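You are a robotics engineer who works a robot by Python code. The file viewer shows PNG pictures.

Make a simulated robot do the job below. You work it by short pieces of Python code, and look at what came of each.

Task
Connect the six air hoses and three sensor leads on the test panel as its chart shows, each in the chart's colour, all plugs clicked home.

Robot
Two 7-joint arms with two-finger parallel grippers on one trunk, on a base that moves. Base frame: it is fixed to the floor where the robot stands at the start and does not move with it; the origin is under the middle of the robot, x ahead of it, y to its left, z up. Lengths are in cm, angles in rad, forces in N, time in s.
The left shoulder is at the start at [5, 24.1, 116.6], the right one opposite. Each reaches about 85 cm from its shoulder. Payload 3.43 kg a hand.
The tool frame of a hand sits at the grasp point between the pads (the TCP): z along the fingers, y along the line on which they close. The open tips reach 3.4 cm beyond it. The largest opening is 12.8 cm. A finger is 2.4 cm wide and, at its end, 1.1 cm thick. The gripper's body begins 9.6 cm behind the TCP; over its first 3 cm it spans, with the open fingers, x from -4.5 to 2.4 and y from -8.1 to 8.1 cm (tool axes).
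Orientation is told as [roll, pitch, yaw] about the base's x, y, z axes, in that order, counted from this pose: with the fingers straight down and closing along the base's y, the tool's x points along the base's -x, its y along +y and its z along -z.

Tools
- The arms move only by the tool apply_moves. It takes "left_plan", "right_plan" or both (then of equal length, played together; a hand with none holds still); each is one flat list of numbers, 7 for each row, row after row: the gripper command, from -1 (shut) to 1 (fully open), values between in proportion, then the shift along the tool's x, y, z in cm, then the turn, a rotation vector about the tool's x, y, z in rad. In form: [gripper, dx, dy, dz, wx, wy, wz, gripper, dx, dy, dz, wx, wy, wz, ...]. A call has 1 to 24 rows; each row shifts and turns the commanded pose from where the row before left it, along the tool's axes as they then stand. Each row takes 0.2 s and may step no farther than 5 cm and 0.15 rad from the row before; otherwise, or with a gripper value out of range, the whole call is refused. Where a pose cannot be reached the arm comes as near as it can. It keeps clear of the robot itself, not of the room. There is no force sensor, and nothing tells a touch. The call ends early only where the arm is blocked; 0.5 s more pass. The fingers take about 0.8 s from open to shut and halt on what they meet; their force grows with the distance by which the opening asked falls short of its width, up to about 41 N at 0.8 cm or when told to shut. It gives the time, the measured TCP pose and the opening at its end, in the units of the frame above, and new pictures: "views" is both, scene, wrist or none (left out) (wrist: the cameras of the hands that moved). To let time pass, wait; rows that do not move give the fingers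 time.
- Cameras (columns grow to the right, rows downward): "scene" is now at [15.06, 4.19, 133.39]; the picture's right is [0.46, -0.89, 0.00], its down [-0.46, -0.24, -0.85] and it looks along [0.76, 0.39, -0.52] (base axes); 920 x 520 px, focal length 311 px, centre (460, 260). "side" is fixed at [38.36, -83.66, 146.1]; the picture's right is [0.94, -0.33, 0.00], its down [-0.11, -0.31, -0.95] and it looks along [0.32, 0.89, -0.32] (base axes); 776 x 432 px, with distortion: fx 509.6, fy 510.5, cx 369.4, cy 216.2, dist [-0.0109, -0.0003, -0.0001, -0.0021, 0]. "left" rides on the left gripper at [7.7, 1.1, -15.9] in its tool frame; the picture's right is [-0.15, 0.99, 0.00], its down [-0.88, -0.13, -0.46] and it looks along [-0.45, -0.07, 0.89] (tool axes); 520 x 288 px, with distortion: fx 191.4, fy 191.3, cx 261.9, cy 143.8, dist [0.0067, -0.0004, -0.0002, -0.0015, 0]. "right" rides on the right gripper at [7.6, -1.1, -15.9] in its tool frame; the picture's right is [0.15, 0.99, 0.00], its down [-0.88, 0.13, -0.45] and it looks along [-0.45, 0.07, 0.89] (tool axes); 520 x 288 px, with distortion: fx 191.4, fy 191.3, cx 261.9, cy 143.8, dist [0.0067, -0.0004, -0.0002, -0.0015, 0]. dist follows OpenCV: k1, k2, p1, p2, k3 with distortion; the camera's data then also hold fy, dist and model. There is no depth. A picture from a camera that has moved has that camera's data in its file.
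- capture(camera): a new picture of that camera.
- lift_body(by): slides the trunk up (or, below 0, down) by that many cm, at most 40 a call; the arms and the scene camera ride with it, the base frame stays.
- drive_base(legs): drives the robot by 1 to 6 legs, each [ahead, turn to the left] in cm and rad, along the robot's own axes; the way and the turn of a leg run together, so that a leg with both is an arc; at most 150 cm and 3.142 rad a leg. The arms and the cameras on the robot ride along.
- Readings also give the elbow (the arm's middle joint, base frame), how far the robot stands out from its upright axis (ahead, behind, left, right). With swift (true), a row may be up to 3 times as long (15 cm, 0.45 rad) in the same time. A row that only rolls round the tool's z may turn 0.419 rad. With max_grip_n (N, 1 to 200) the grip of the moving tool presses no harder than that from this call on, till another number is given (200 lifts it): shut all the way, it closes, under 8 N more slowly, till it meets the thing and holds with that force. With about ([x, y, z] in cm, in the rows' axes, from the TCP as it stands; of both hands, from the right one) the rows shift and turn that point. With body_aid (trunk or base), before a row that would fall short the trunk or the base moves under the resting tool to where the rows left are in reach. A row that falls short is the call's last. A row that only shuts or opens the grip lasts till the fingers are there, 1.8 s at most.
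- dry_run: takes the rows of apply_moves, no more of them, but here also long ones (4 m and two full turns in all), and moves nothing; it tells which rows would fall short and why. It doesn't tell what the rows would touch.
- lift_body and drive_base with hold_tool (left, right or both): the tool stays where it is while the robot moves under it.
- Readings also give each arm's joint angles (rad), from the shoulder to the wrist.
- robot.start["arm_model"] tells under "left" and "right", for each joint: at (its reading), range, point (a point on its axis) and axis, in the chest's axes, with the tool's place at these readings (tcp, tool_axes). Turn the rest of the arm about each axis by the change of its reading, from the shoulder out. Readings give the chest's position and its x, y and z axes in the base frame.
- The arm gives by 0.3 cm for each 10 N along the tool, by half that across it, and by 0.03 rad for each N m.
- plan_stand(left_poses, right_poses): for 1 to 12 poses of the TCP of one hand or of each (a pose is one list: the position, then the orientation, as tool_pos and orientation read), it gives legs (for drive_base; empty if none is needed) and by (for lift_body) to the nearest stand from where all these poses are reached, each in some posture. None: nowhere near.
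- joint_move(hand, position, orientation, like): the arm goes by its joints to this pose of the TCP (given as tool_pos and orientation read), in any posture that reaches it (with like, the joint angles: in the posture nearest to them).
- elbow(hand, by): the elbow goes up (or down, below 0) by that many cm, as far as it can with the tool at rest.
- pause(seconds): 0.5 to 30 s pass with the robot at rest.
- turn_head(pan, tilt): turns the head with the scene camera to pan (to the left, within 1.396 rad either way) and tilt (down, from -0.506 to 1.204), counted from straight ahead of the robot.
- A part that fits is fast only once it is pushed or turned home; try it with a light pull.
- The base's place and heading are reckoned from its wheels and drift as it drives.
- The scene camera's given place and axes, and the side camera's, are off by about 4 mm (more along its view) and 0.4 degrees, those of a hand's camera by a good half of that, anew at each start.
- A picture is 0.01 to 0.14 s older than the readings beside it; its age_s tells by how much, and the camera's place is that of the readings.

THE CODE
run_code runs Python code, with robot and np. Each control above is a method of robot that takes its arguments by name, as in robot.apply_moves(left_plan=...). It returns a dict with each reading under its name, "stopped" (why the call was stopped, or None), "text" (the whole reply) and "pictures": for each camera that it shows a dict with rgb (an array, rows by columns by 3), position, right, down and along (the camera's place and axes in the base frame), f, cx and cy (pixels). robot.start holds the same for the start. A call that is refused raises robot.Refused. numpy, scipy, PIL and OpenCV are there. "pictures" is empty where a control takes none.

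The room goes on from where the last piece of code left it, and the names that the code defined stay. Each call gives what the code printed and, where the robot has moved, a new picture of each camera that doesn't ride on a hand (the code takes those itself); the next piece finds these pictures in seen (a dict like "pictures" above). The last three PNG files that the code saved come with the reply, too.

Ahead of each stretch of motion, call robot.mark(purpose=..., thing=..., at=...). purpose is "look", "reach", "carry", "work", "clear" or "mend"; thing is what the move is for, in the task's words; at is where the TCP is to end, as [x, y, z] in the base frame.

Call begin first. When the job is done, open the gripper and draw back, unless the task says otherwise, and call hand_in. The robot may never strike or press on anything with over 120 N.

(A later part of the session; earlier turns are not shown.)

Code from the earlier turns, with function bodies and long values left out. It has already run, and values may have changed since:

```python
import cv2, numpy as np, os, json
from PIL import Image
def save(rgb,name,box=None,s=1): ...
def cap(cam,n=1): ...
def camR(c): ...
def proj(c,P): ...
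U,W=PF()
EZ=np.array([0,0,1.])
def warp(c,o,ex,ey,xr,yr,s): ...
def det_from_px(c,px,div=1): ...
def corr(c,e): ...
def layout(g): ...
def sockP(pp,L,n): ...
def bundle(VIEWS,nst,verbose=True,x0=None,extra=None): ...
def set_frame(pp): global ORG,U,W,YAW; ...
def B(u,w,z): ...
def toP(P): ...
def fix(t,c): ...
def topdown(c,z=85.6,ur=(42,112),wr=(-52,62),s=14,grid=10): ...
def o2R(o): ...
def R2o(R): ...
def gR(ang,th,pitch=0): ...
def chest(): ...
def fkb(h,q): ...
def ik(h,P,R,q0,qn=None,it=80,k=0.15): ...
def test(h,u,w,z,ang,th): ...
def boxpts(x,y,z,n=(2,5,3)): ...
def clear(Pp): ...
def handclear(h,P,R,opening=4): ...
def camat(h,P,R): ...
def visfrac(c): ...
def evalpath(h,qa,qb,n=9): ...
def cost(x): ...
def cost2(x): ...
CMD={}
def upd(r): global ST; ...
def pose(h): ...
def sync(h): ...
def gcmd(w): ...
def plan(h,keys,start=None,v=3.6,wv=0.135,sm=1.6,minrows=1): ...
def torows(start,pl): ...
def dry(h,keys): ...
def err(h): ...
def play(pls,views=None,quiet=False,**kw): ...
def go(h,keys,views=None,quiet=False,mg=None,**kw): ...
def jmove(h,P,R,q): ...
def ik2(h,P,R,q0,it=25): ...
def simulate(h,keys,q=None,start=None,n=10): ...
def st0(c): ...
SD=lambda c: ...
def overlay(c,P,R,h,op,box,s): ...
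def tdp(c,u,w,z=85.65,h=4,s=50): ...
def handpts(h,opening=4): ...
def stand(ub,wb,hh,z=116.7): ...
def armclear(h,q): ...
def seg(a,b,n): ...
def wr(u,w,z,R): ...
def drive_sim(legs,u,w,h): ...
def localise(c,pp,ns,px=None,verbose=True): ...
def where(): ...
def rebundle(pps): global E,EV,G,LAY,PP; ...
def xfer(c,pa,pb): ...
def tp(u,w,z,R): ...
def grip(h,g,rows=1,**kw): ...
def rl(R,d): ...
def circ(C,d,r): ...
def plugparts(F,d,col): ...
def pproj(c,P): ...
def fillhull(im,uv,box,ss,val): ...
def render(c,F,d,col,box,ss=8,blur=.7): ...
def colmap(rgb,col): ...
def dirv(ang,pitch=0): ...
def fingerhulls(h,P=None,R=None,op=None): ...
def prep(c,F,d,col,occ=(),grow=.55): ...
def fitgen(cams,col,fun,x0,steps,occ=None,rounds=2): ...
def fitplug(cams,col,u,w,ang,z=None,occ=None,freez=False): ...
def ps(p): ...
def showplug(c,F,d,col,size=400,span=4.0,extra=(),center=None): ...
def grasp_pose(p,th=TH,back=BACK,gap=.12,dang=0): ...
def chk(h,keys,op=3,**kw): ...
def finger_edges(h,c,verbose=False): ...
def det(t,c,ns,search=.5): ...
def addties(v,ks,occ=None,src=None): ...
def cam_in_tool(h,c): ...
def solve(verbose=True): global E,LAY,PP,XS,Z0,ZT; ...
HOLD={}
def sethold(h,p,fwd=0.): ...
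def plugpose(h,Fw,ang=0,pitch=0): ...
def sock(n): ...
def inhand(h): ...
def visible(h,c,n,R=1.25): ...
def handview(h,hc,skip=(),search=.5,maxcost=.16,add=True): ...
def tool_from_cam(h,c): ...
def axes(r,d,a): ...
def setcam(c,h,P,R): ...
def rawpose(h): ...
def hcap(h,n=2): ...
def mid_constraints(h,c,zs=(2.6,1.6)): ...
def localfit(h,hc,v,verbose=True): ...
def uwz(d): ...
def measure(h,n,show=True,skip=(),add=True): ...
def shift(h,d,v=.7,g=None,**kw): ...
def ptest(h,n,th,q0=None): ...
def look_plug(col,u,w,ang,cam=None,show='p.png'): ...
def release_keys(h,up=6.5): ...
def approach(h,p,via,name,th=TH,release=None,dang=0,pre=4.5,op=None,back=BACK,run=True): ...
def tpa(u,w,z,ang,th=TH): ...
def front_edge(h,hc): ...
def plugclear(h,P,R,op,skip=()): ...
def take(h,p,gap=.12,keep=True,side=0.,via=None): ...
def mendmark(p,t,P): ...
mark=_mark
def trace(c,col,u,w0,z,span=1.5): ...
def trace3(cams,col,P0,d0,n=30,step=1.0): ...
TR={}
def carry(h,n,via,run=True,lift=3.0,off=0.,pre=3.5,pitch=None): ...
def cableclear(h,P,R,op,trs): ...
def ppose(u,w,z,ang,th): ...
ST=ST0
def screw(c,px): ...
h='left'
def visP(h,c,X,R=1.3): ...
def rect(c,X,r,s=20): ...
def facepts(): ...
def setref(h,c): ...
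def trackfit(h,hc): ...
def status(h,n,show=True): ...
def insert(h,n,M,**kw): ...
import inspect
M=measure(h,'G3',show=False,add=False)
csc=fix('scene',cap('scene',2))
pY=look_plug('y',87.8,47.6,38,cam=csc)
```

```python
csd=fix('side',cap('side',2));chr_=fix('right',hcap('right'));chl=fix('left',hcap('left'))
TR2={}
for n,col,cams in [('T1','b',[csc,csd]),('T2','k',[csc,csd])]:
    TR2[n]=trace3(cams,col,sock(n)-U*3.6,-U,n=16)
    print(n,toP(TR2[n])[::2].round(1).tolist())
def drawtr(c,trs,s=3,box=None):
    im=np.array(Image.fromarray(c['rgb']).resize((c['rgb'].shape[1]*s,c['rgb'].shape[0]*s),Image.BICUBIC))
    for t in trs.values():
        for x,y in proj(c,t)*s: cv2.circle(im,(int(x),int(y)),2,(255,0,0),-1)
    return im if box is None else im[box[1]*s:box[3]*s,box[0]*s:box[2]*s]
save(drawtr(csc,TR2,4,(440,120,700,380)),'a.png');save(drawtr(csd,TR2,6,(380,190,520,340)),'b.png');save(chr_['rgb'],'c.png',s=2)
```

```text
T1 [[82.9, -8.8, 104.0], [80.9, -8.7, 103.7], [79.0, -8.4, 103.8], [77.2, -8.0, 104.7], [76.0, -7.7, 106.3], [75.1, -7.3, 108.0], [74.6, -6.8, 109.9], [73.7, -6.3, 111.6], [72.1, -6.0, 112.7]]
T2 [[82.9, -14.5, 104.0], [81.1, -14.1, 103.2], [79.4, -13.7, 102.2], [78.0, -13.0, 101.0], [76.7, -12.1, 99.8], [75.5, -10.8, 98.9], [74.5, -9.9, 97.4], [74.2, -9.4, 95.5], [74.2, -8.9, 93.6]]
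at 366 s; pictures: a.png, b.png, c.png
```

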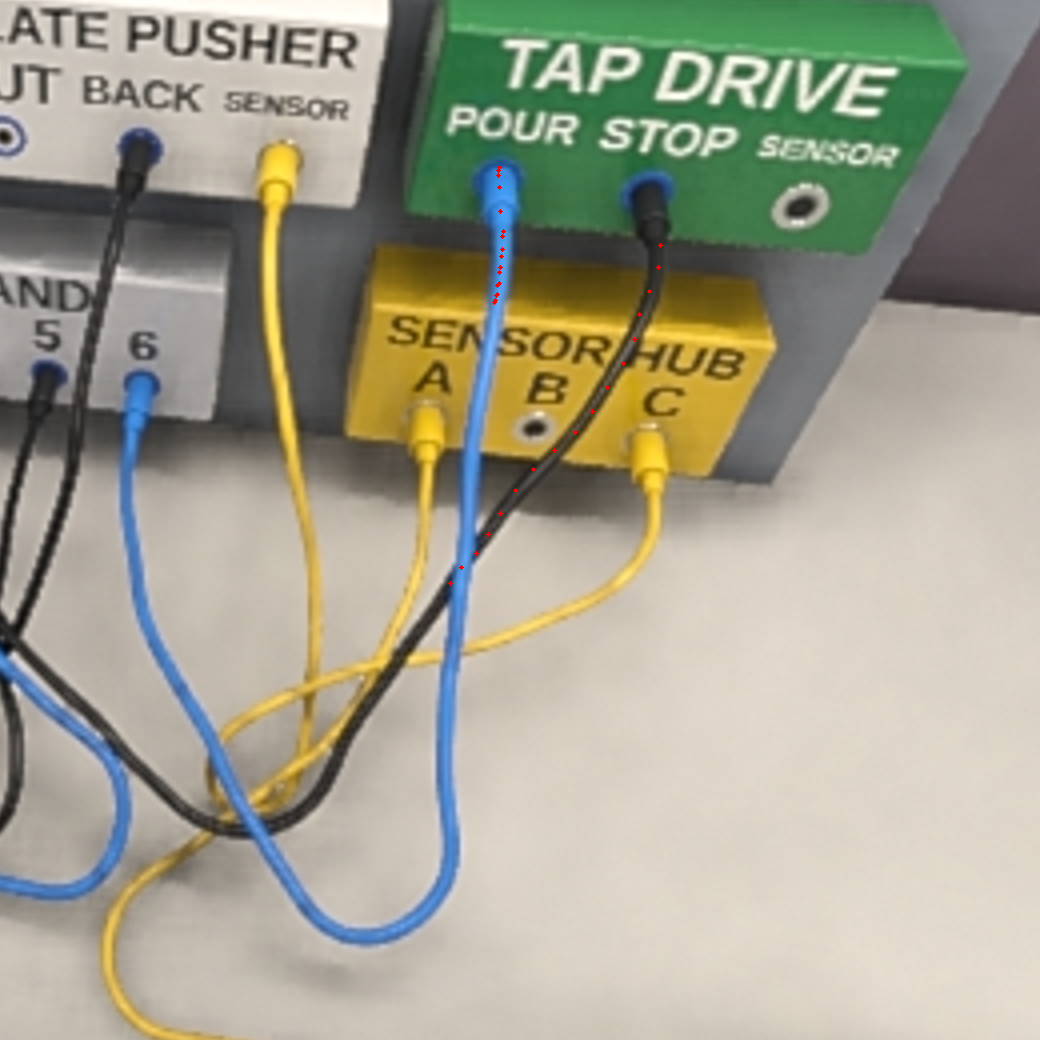

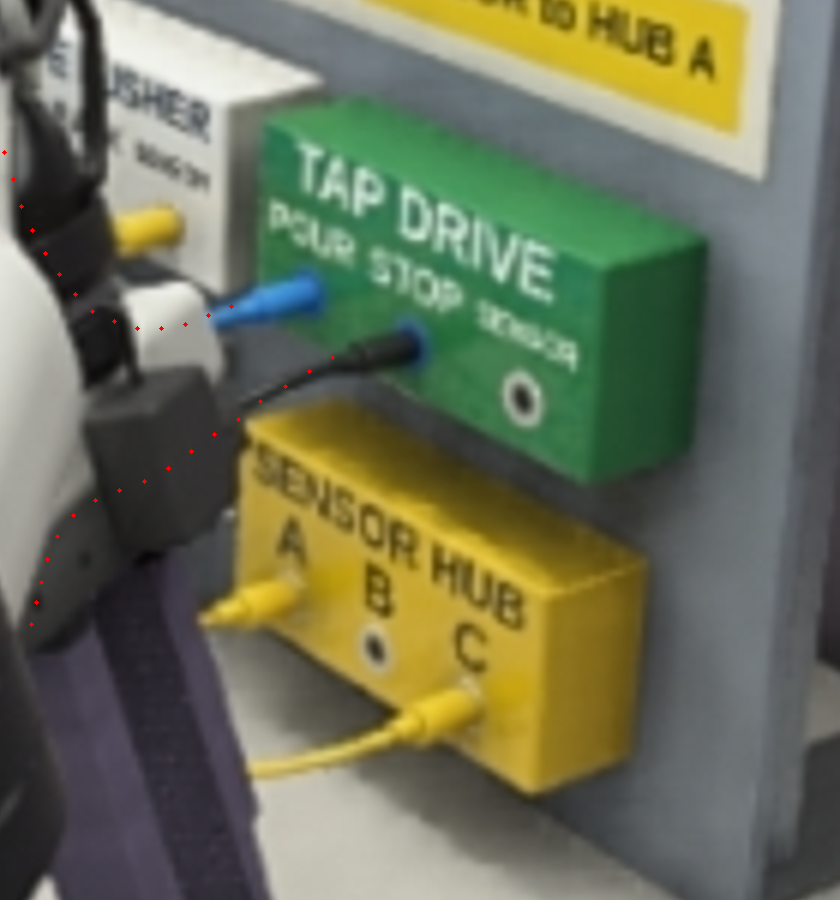

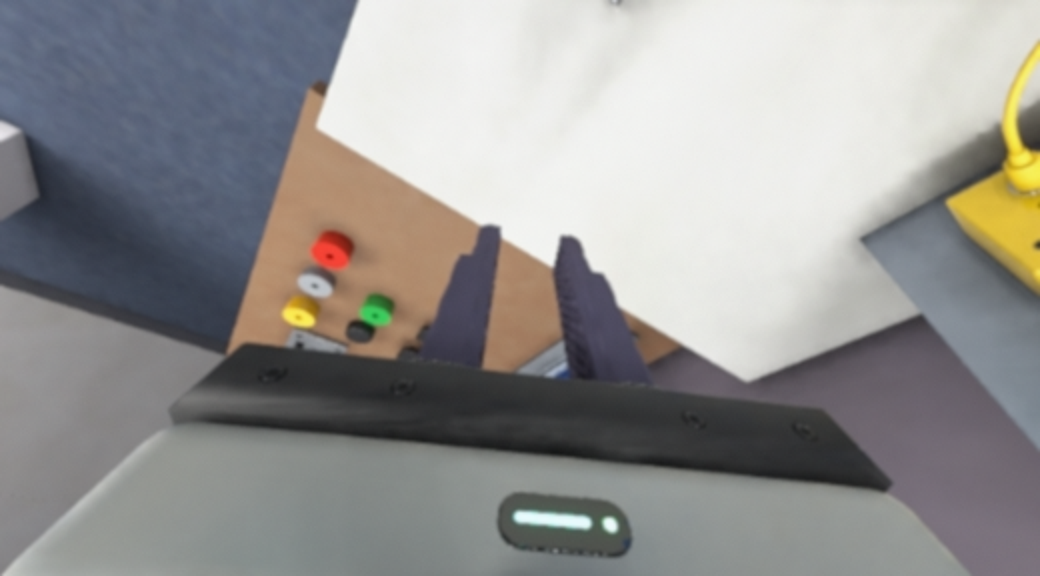

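```python
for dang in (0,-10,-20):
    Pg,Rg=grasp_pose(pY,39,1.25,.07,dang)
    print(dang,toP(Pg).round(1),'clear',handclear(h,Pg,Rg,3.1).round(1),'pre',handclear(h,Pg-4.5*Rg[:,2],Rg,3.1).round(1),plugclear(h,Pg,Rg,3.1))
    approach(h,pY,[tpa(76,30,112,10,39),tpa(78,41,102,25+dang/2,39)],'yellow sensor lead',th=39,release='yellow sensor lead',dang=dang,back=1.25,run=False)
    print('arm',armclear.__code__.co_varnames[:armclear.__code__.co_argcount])
```

```text
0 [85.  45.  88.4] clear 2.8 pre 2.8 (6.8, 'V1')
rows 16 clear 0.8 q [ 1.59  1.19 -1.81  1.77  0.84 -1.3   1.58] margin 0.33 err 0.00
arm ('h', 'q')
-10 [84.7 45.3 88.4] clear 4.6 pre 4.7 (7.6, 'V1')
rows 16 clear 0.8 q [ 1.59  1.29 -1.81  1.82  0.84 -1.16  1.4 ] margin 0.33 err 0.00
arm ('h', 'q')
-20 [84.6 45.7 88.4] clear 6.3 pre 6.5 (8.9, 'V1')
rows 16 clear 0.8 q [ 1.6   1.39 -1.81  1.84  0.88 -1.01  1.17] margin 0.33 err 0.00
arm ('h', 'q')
at 366 s; pictures: scene, side
```

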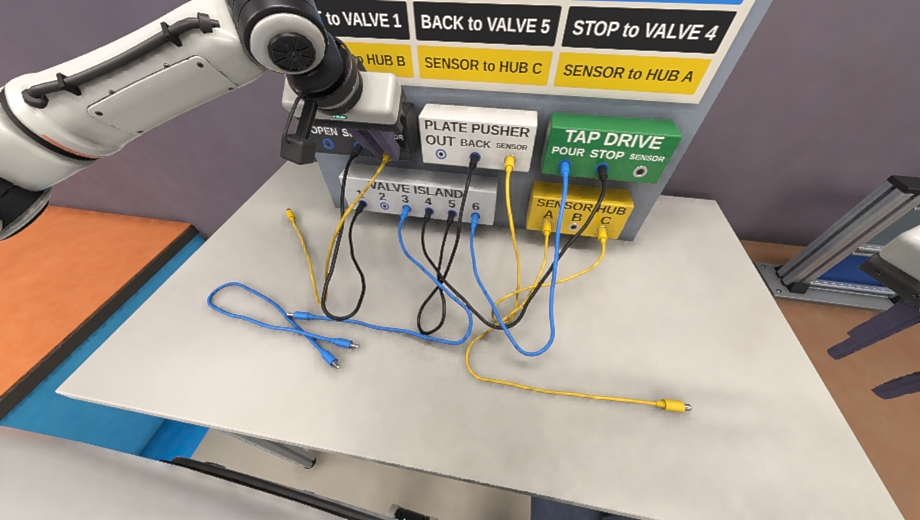

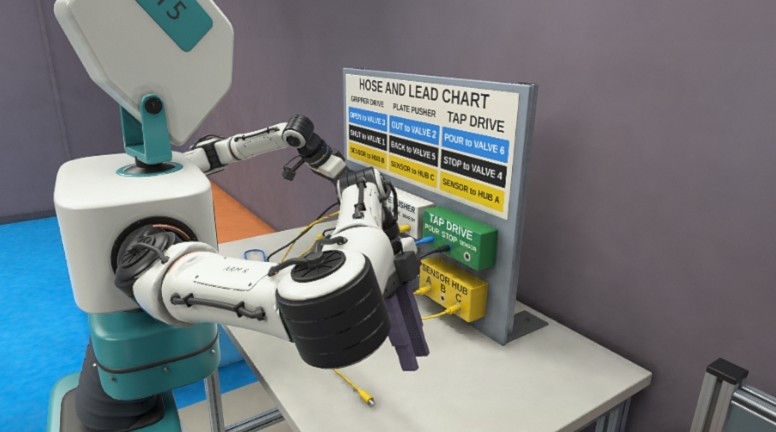

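```python
pb=approach(h,pY,[tpa(79,30,109.5,10,39),tpa(80,41,102,24,39)],'yellow sensor lead',th=39,release='yellow sensor lead',dang=-10,back=1.3)
```

```text
rows 15 clear 0.8 q [ 1.49  1.3  -1.69  1.83  0.82 -1.18  1.38] margin 0.39 err 0.00
left t=370.6 tcp [82.35 43.7  91.73] err [ 0.03 -0.09 -0.17] [ 3. -1. -1.] w 3.17 q [ 1.16  1.28 -1.31  1.83  0.77 -1.25  1.32] chest z 117.01
hand  y u=86.70 w=46.49 z=85.64 ang=41.3 score=0.972 diff [ 0.13 -0.04  0.  ]
at 371 s; pictures: scene, side, p.png
```

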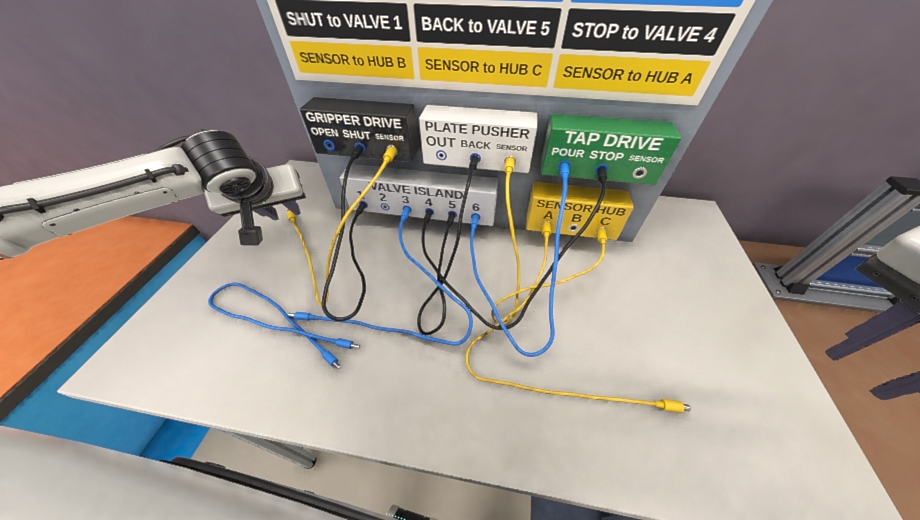

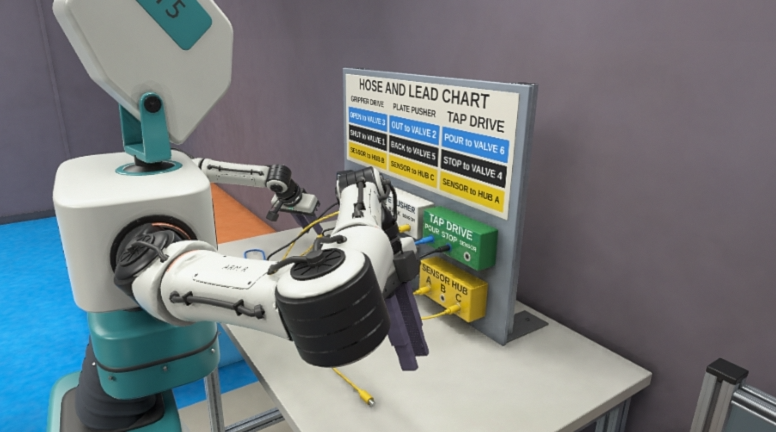

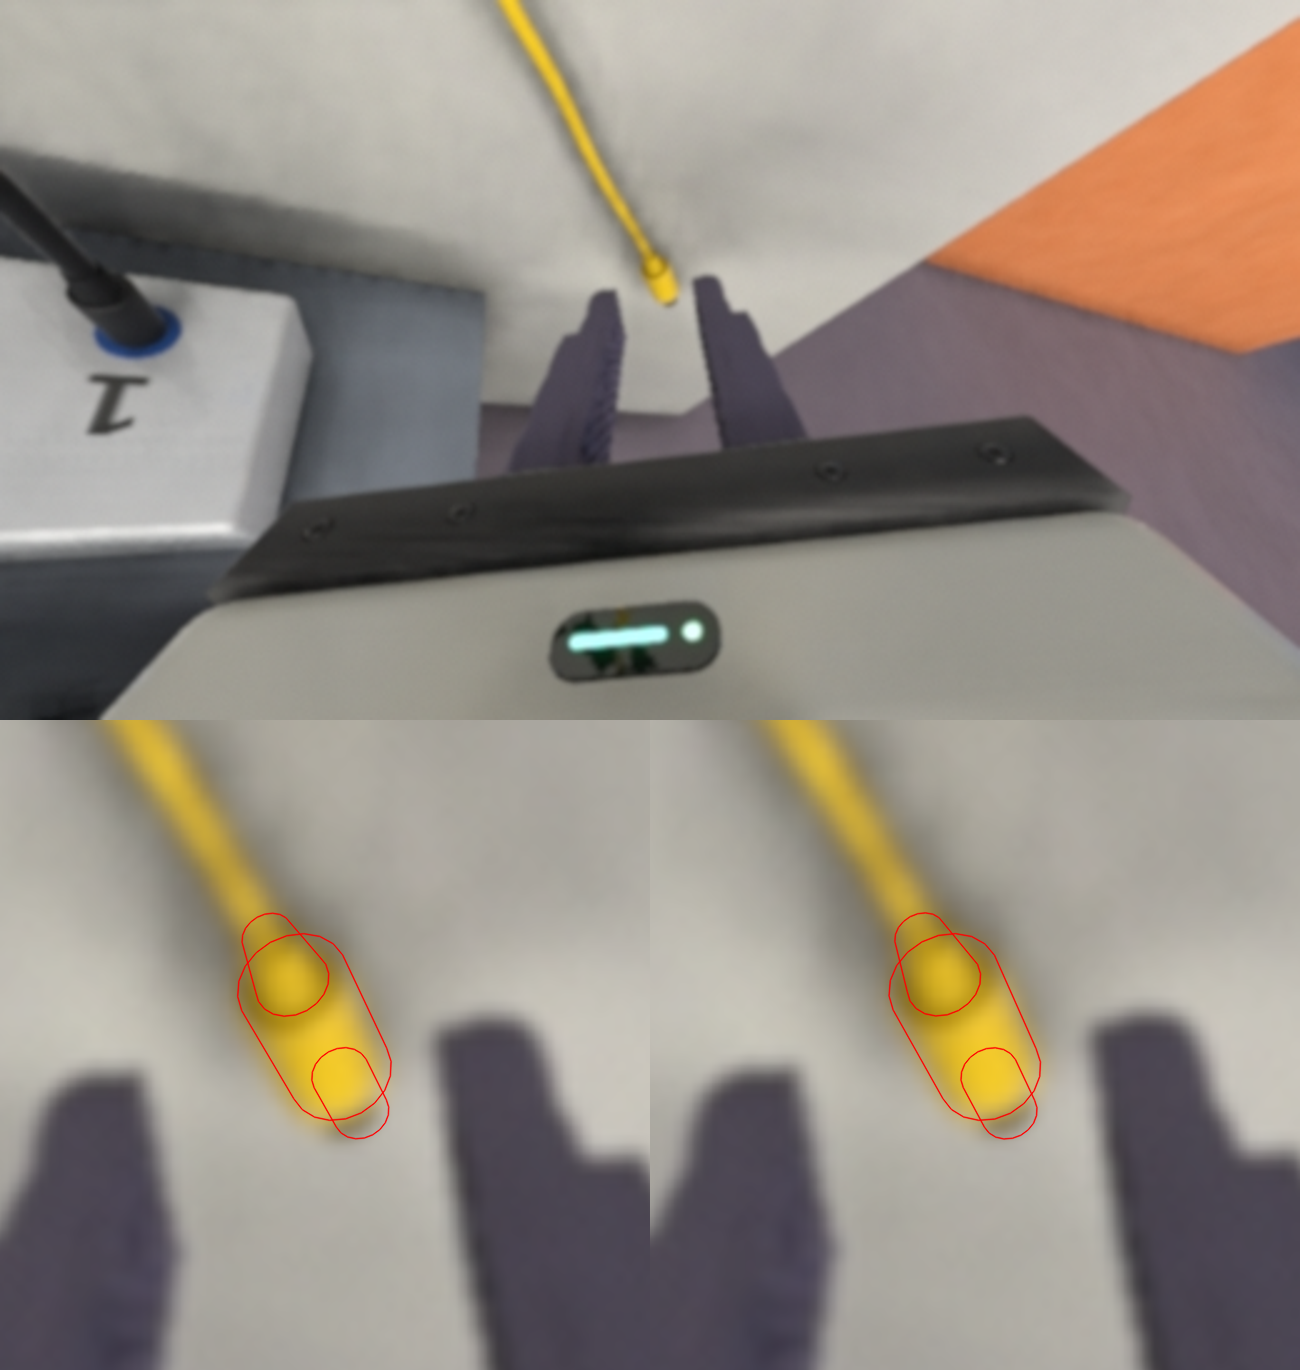

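```python
print(take(h,pb,gap=.07),ST['left_width'],HOLD[h])
```

```text
height error before closing -0.05
left t=372.9 tcp [84.77 45.24 88.32] err [-0.03 -0.07 -0.03] [-1. -3. -2.] w 1.33 q [ 1.11  1.23 -1.32  1.67  0.74 -1.12  1.27] chest z 117.0
hold [-0.99  0.    4.28] front edge 0.14 height error -0.04
True 1.33 {'F': array([-1.06,  0.  ,  4.34]), 'd': array([-0.78,  0.  ,  0.63]), 'col': 'y', 'th': np.float64(39.0), 'name': 'yellow sensor lead'}
at 373 s; pictures: scene, side, g.png
```

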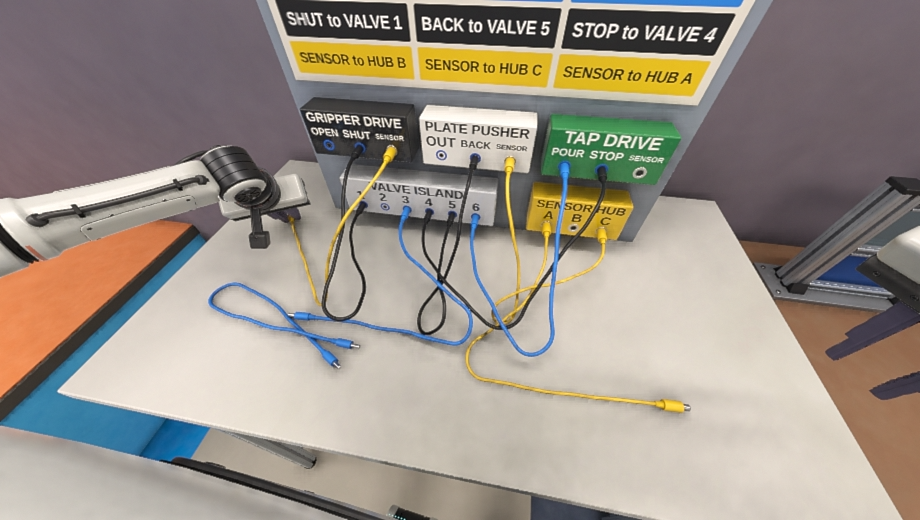

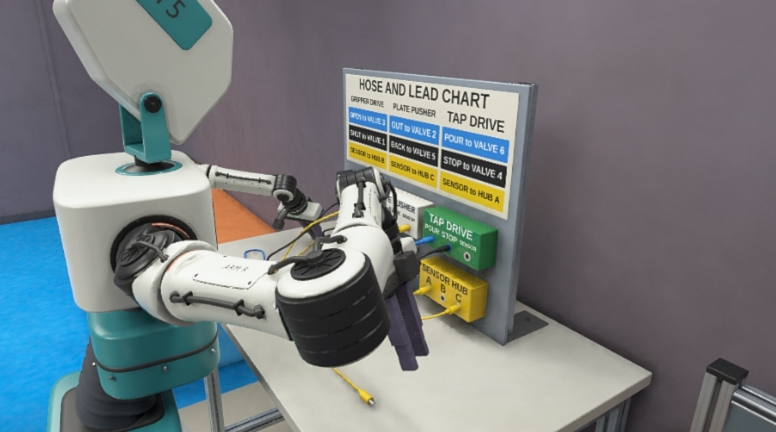

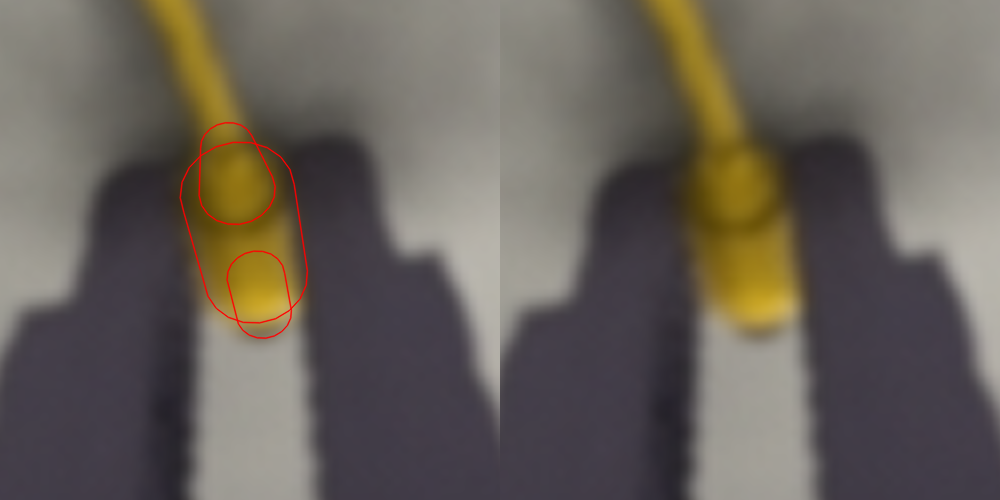

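```python
P,R=CMD[h]
via=[(82,44,97,25),(75,36,109,5),(74,20,112.5,-12),(74.5,0,111.5,-15),(75.5,-16,108,-6)]
keys=[(P+EZ*2,R,None,2)]+[(*plugpose(h,B(*v[:3]),v[3]),None) for v in via]
k=plugpose(h,sock('HB')-U*2.2)
keys2=[(*plugpose(h,B(76,-17,102),0),None,3),(k[0]-U*2.5+EZ*.3+W*-1.4,k[1],None,2.5),(*k,None,2)]
print(min(plugclear(h,p,R,1.3) for p,R,_ in plan(h,keys)))
if chk(h,keys+keys2,1.3):
    mark('carry','yellow sensor lead',plugpose(h,sock('HB'))[0]);go(h,keys)
    hc=hcap(h);save(hc['rgb'],'h.png',s=3)
```

```text
(7.8, 'V1')
rows 34 clear 2.7 q [ 1.54 -0.08 -1.68  1.36  0.88 -1.45  1.6 ] margin 0.21 err 0.00
left t=379.1 tcp [ 71.87 -15.65 110.57] err [-0.09 -0.03 -0.13] [ 5. -5.  2.] w 1.33 q [ 1.83 -0.1  -1.43  1.56  1.14 -1.72  1.57] chest z 116.86
at 380 s; pictures: scene, side, h.png
```

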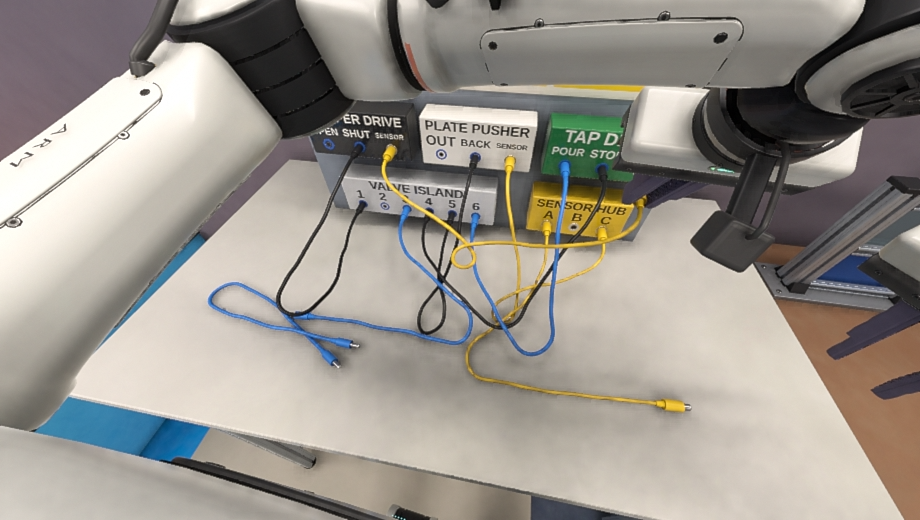

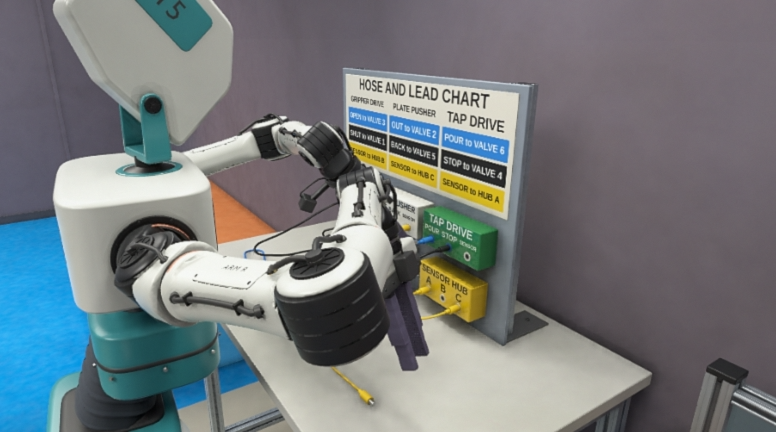

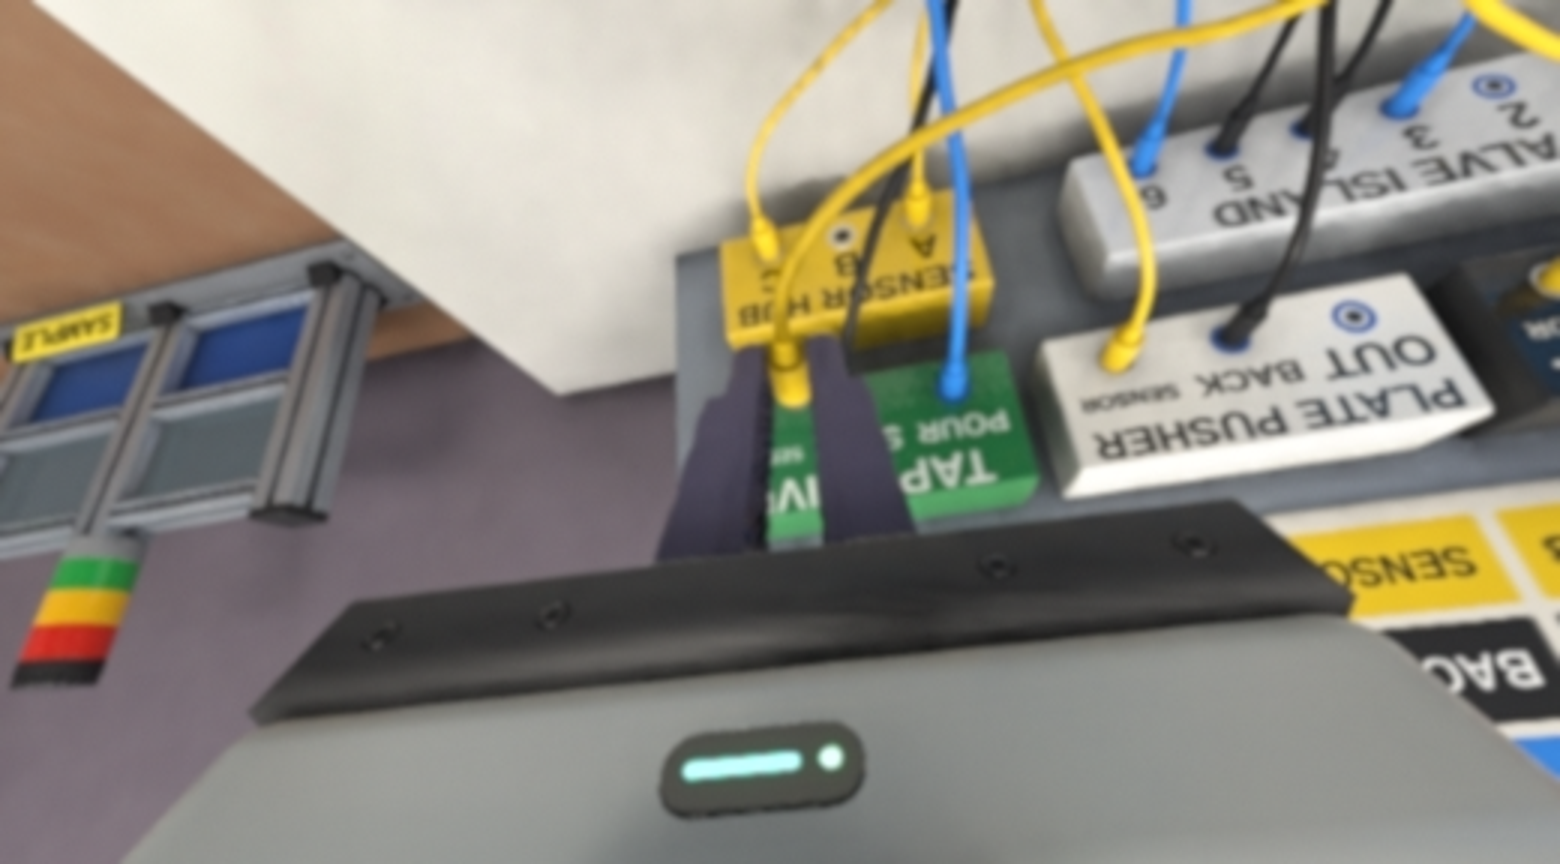

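```python
cs=cap('scene',3);save(cs['rgb'],'s.png',(360,130,680,370),5)
```

```text
at 380 s; pictures: s.png
```

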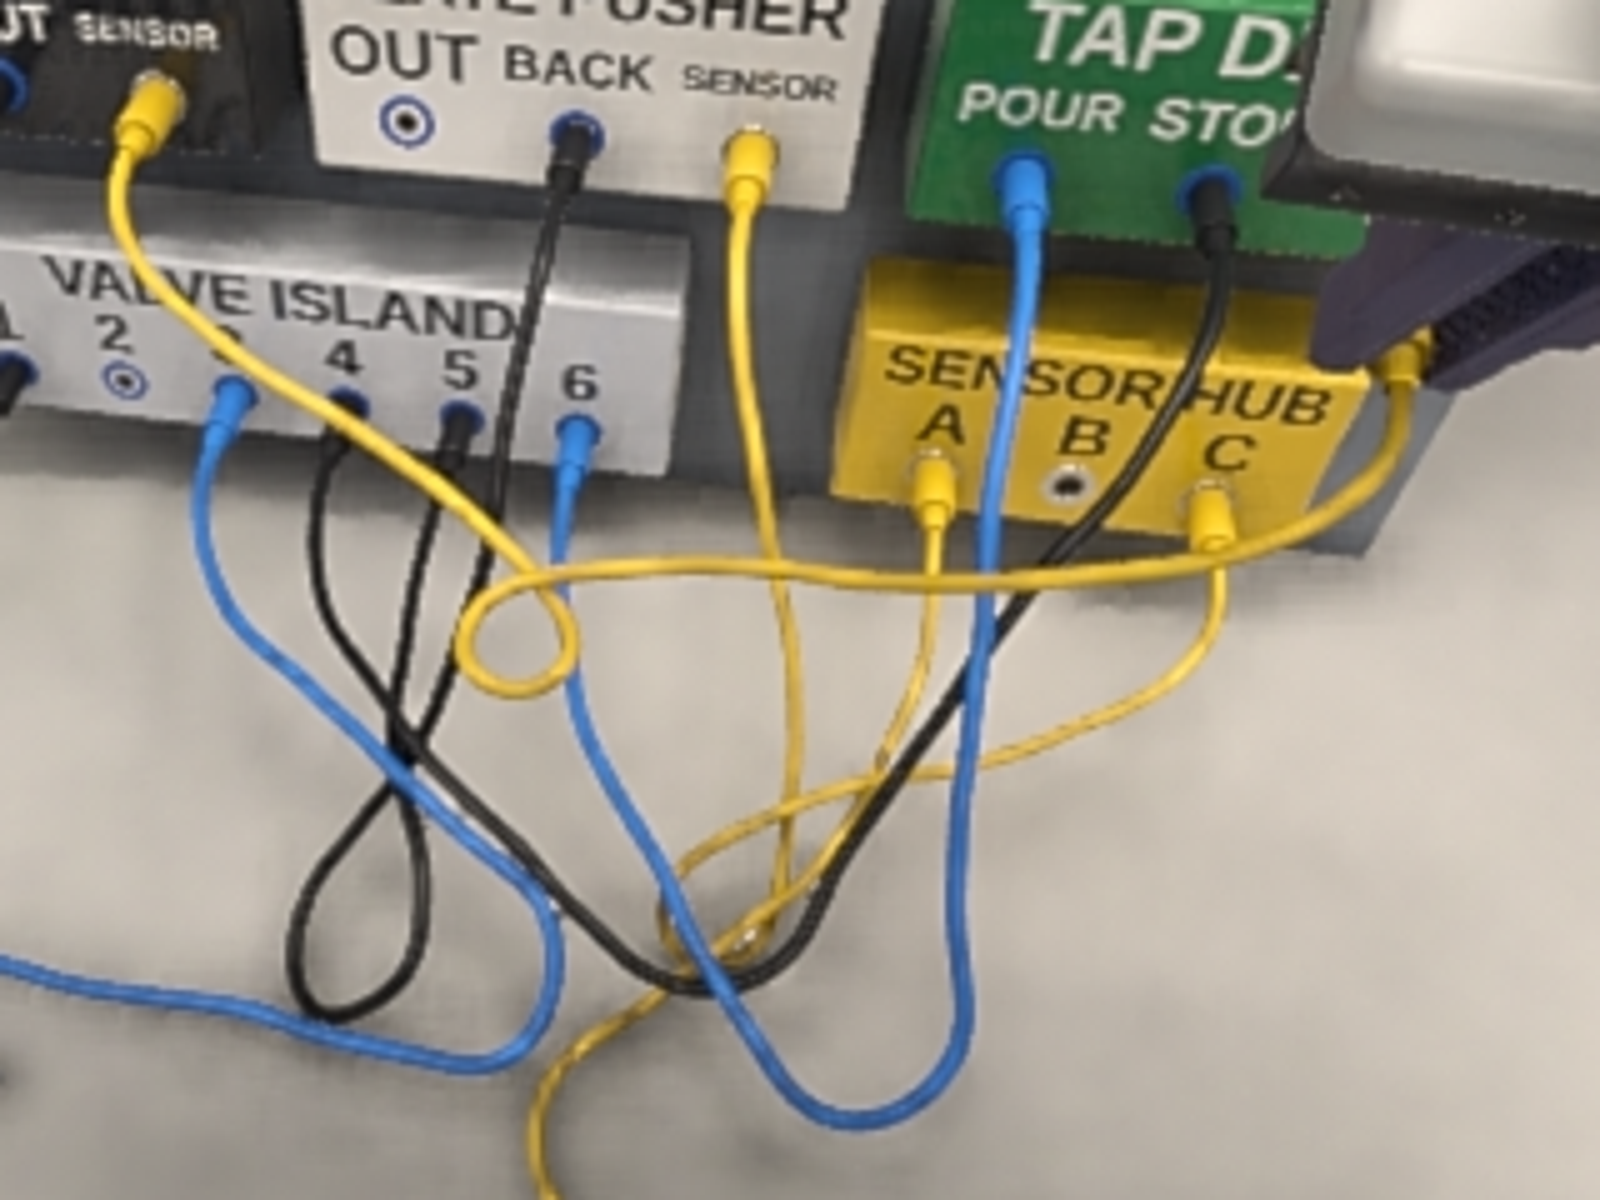

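```python
keys2=[(*plugpose(h,B(76,-17.2,102),0),None,3),(k[0]-U*2.5+EZ*.6+W*-1.4,k[1],None,2.5),(*k,None,2)]
print(min(plugclear(h,p,R,1.3) for p,R,_ in plan(h,keys2)),plugclear(h,*plugpose(h,sock('HB')),1.3))
if chk(h,keys2,1.3):
    go(h,keys2);M=measure(h,'HB')
```

```text
(2.0, 'HC') (1.7, 'T2')
rows 10 clear 2.7 q [ 1.54 -0.08 -1.68  1.36  0.88 -1.45  1.6 ] margin 0.20 err 0.00
left t=382.4 tcp [ 80.69 -13.45  94.26] err [-0.05  0.05  0.1 ] [-1. -1.  4.] w 1.33 q [ 1.56 -0.08 -1.71  1.37  0.9  -1.44  1.61] chest z 116.93

NO SOCKETS
tip-socket [-1.06  0.02  0.05] dir [ 1. -0.  0.] | by readings [-1.06  0.02  0.05] | by cmd [-1.  0.  0.]
at 383 s; pictures: scene, side, m.png
```

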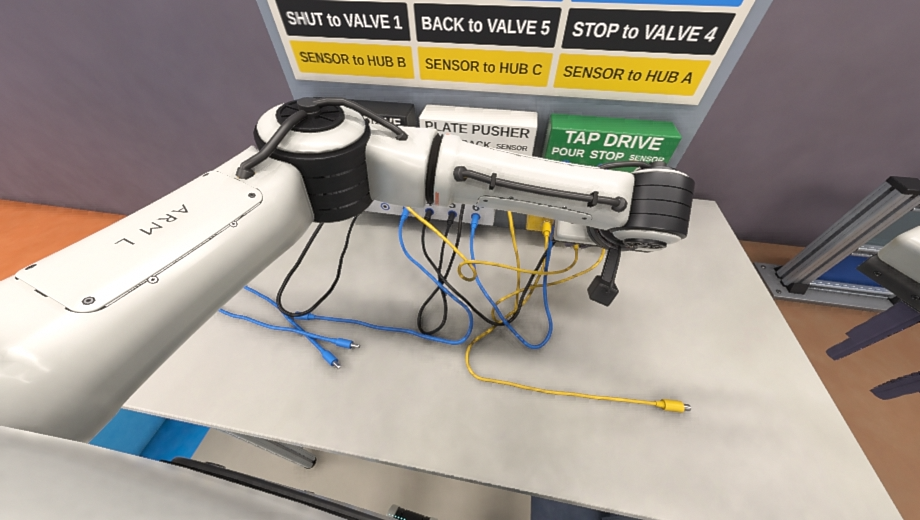

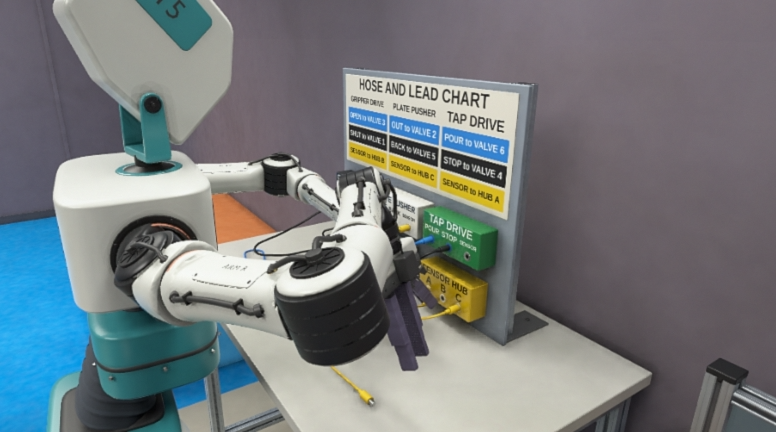

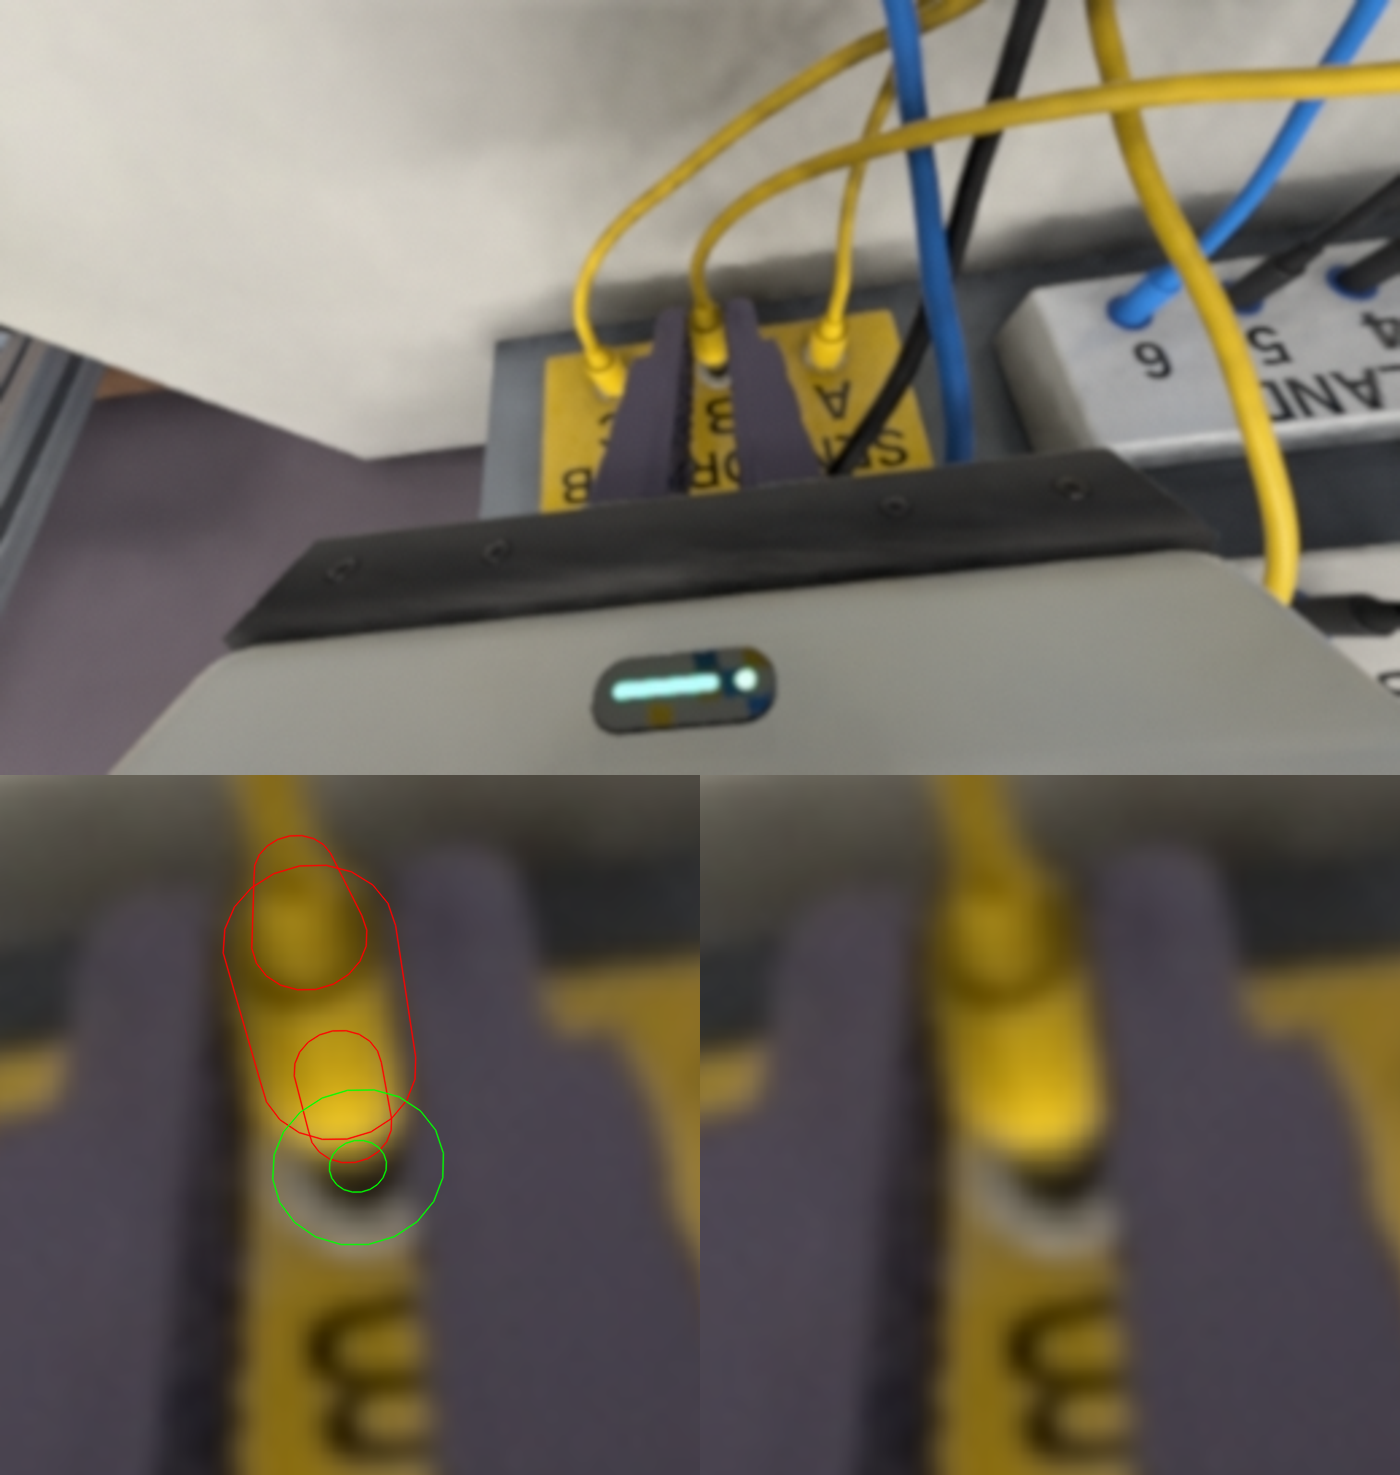

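```python
csd=fix('side',cap('side',8));H=HOLD[h]
ex=[circ(sock(m),U,r) for m in ('HA','HB','HC') for r in (.3,.9)]
a=showplug(csd,M['F'],M['d'],'y',700,6,ex,center=M['tip']);b=showplug(csd,M['F']+1e3*EZ,M['d'],'y',700,6,center=M['tip'])
c_=showplug(M['c'],M['F'],M['d'],'y',700,8,ex+[circ(sock(m)-U*t,U,.75) for m in ('HA','HC') for t in (0,2.4)],center=M['tip']);d_=showplug(M['c'],M['F']+1e3*W,M['d'],'y',700,8,center=M['tip'])
save(np.vstack([np.hstack([a,b]),np.hstack([c_,d_])]),'a.png')
```

```text
at 383 s; pictures: a.png
```

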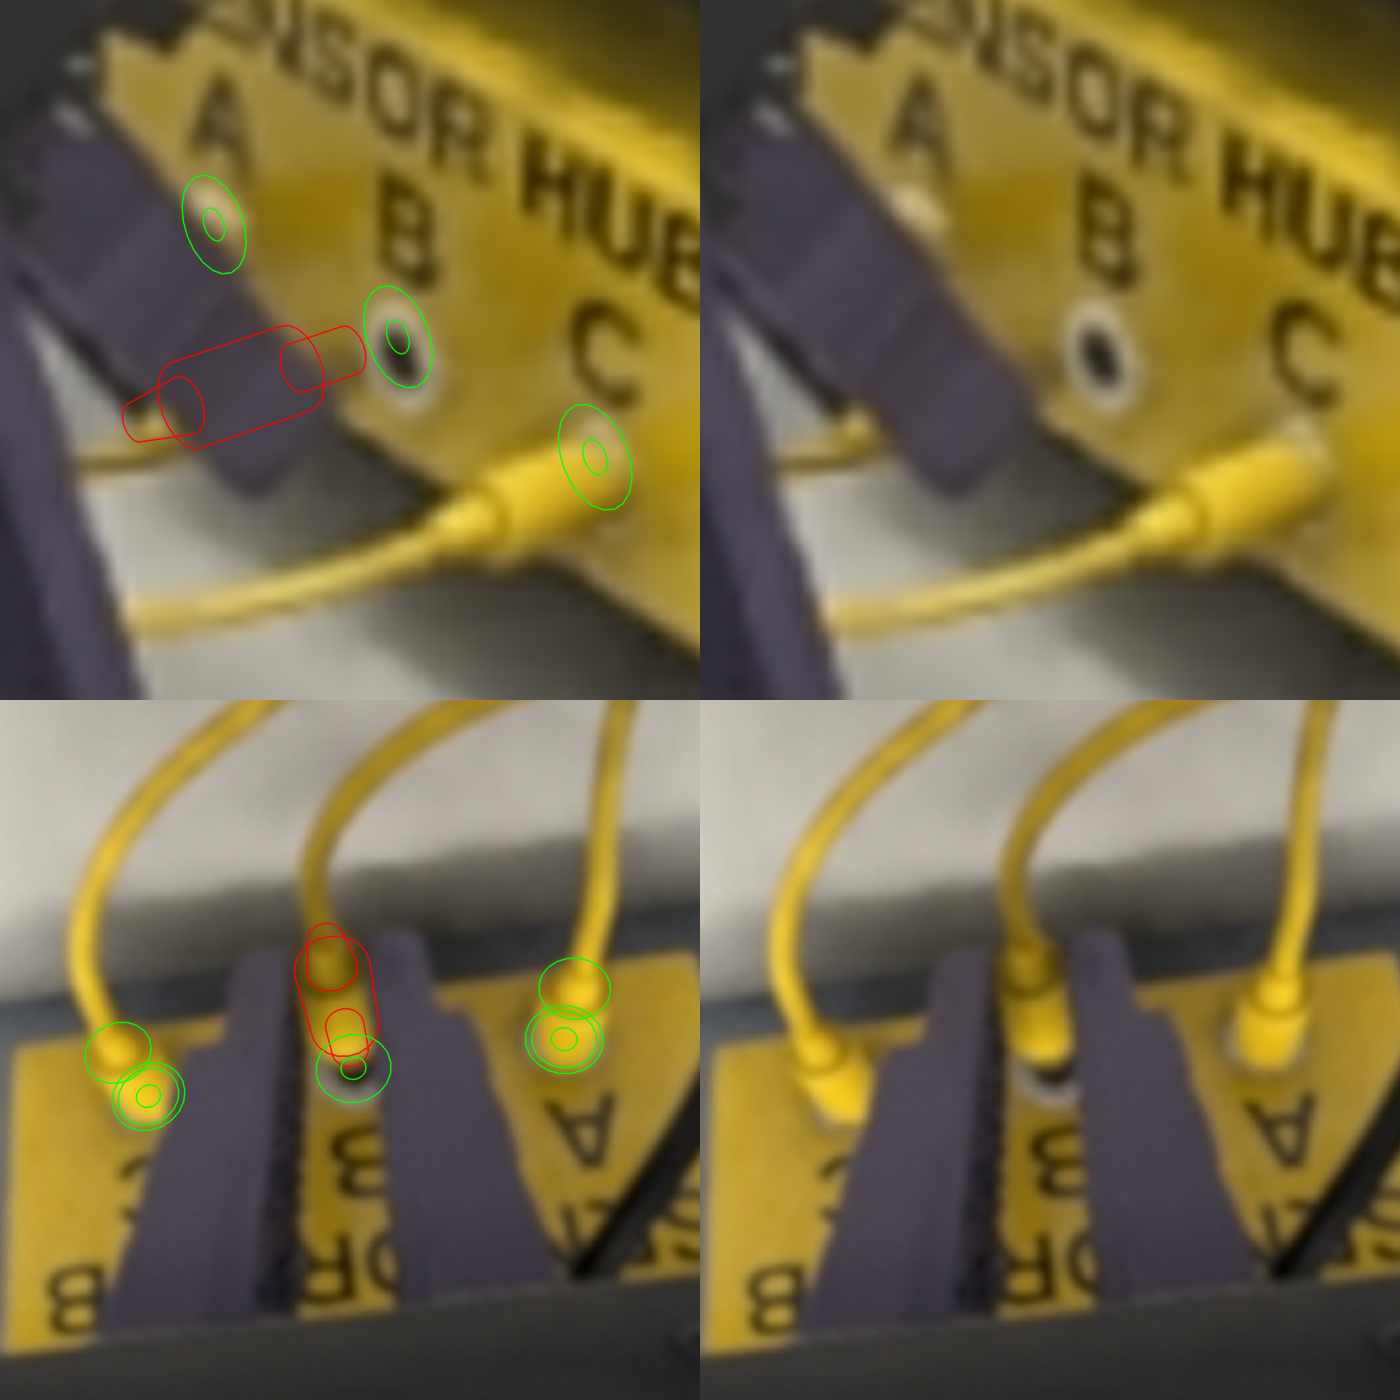

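```python
HOLD[h]['F']=HOLD[h]['F']+HOLD[h]['d']*.08
M=measure(h,'HB',show=False,add=False)
ok=insert(h,'HB',M,dw=.06,dz=-.08)
```

```text
NO SOCKETS
tip-socket [-0.98  0.02  0.05] dir [ 1. -0.  0.] | by readings [-0.98  0.02  0.05] | by cmd [-0.92  0.    0.  ]
ref patches 5

NO TRACK
F-socket seen [ 0.05 -0.04 -0.1 ] read [ 0.05 -0.04 -0.1 ] cmd [ 0.96  0.04 -0.13] rot err [-2. 12.  3.]

NO TRACK
F-socket seen [ 0.05  0.02 -0.13] read [ 0.05  0.02 -0.13] cmd [-0.25  0.04 -0.13] rot err [ 3. -7.  1.]
HB HOME AND HOLDS width 1.33
at 385 s; pictures: scene, side, i.png
```

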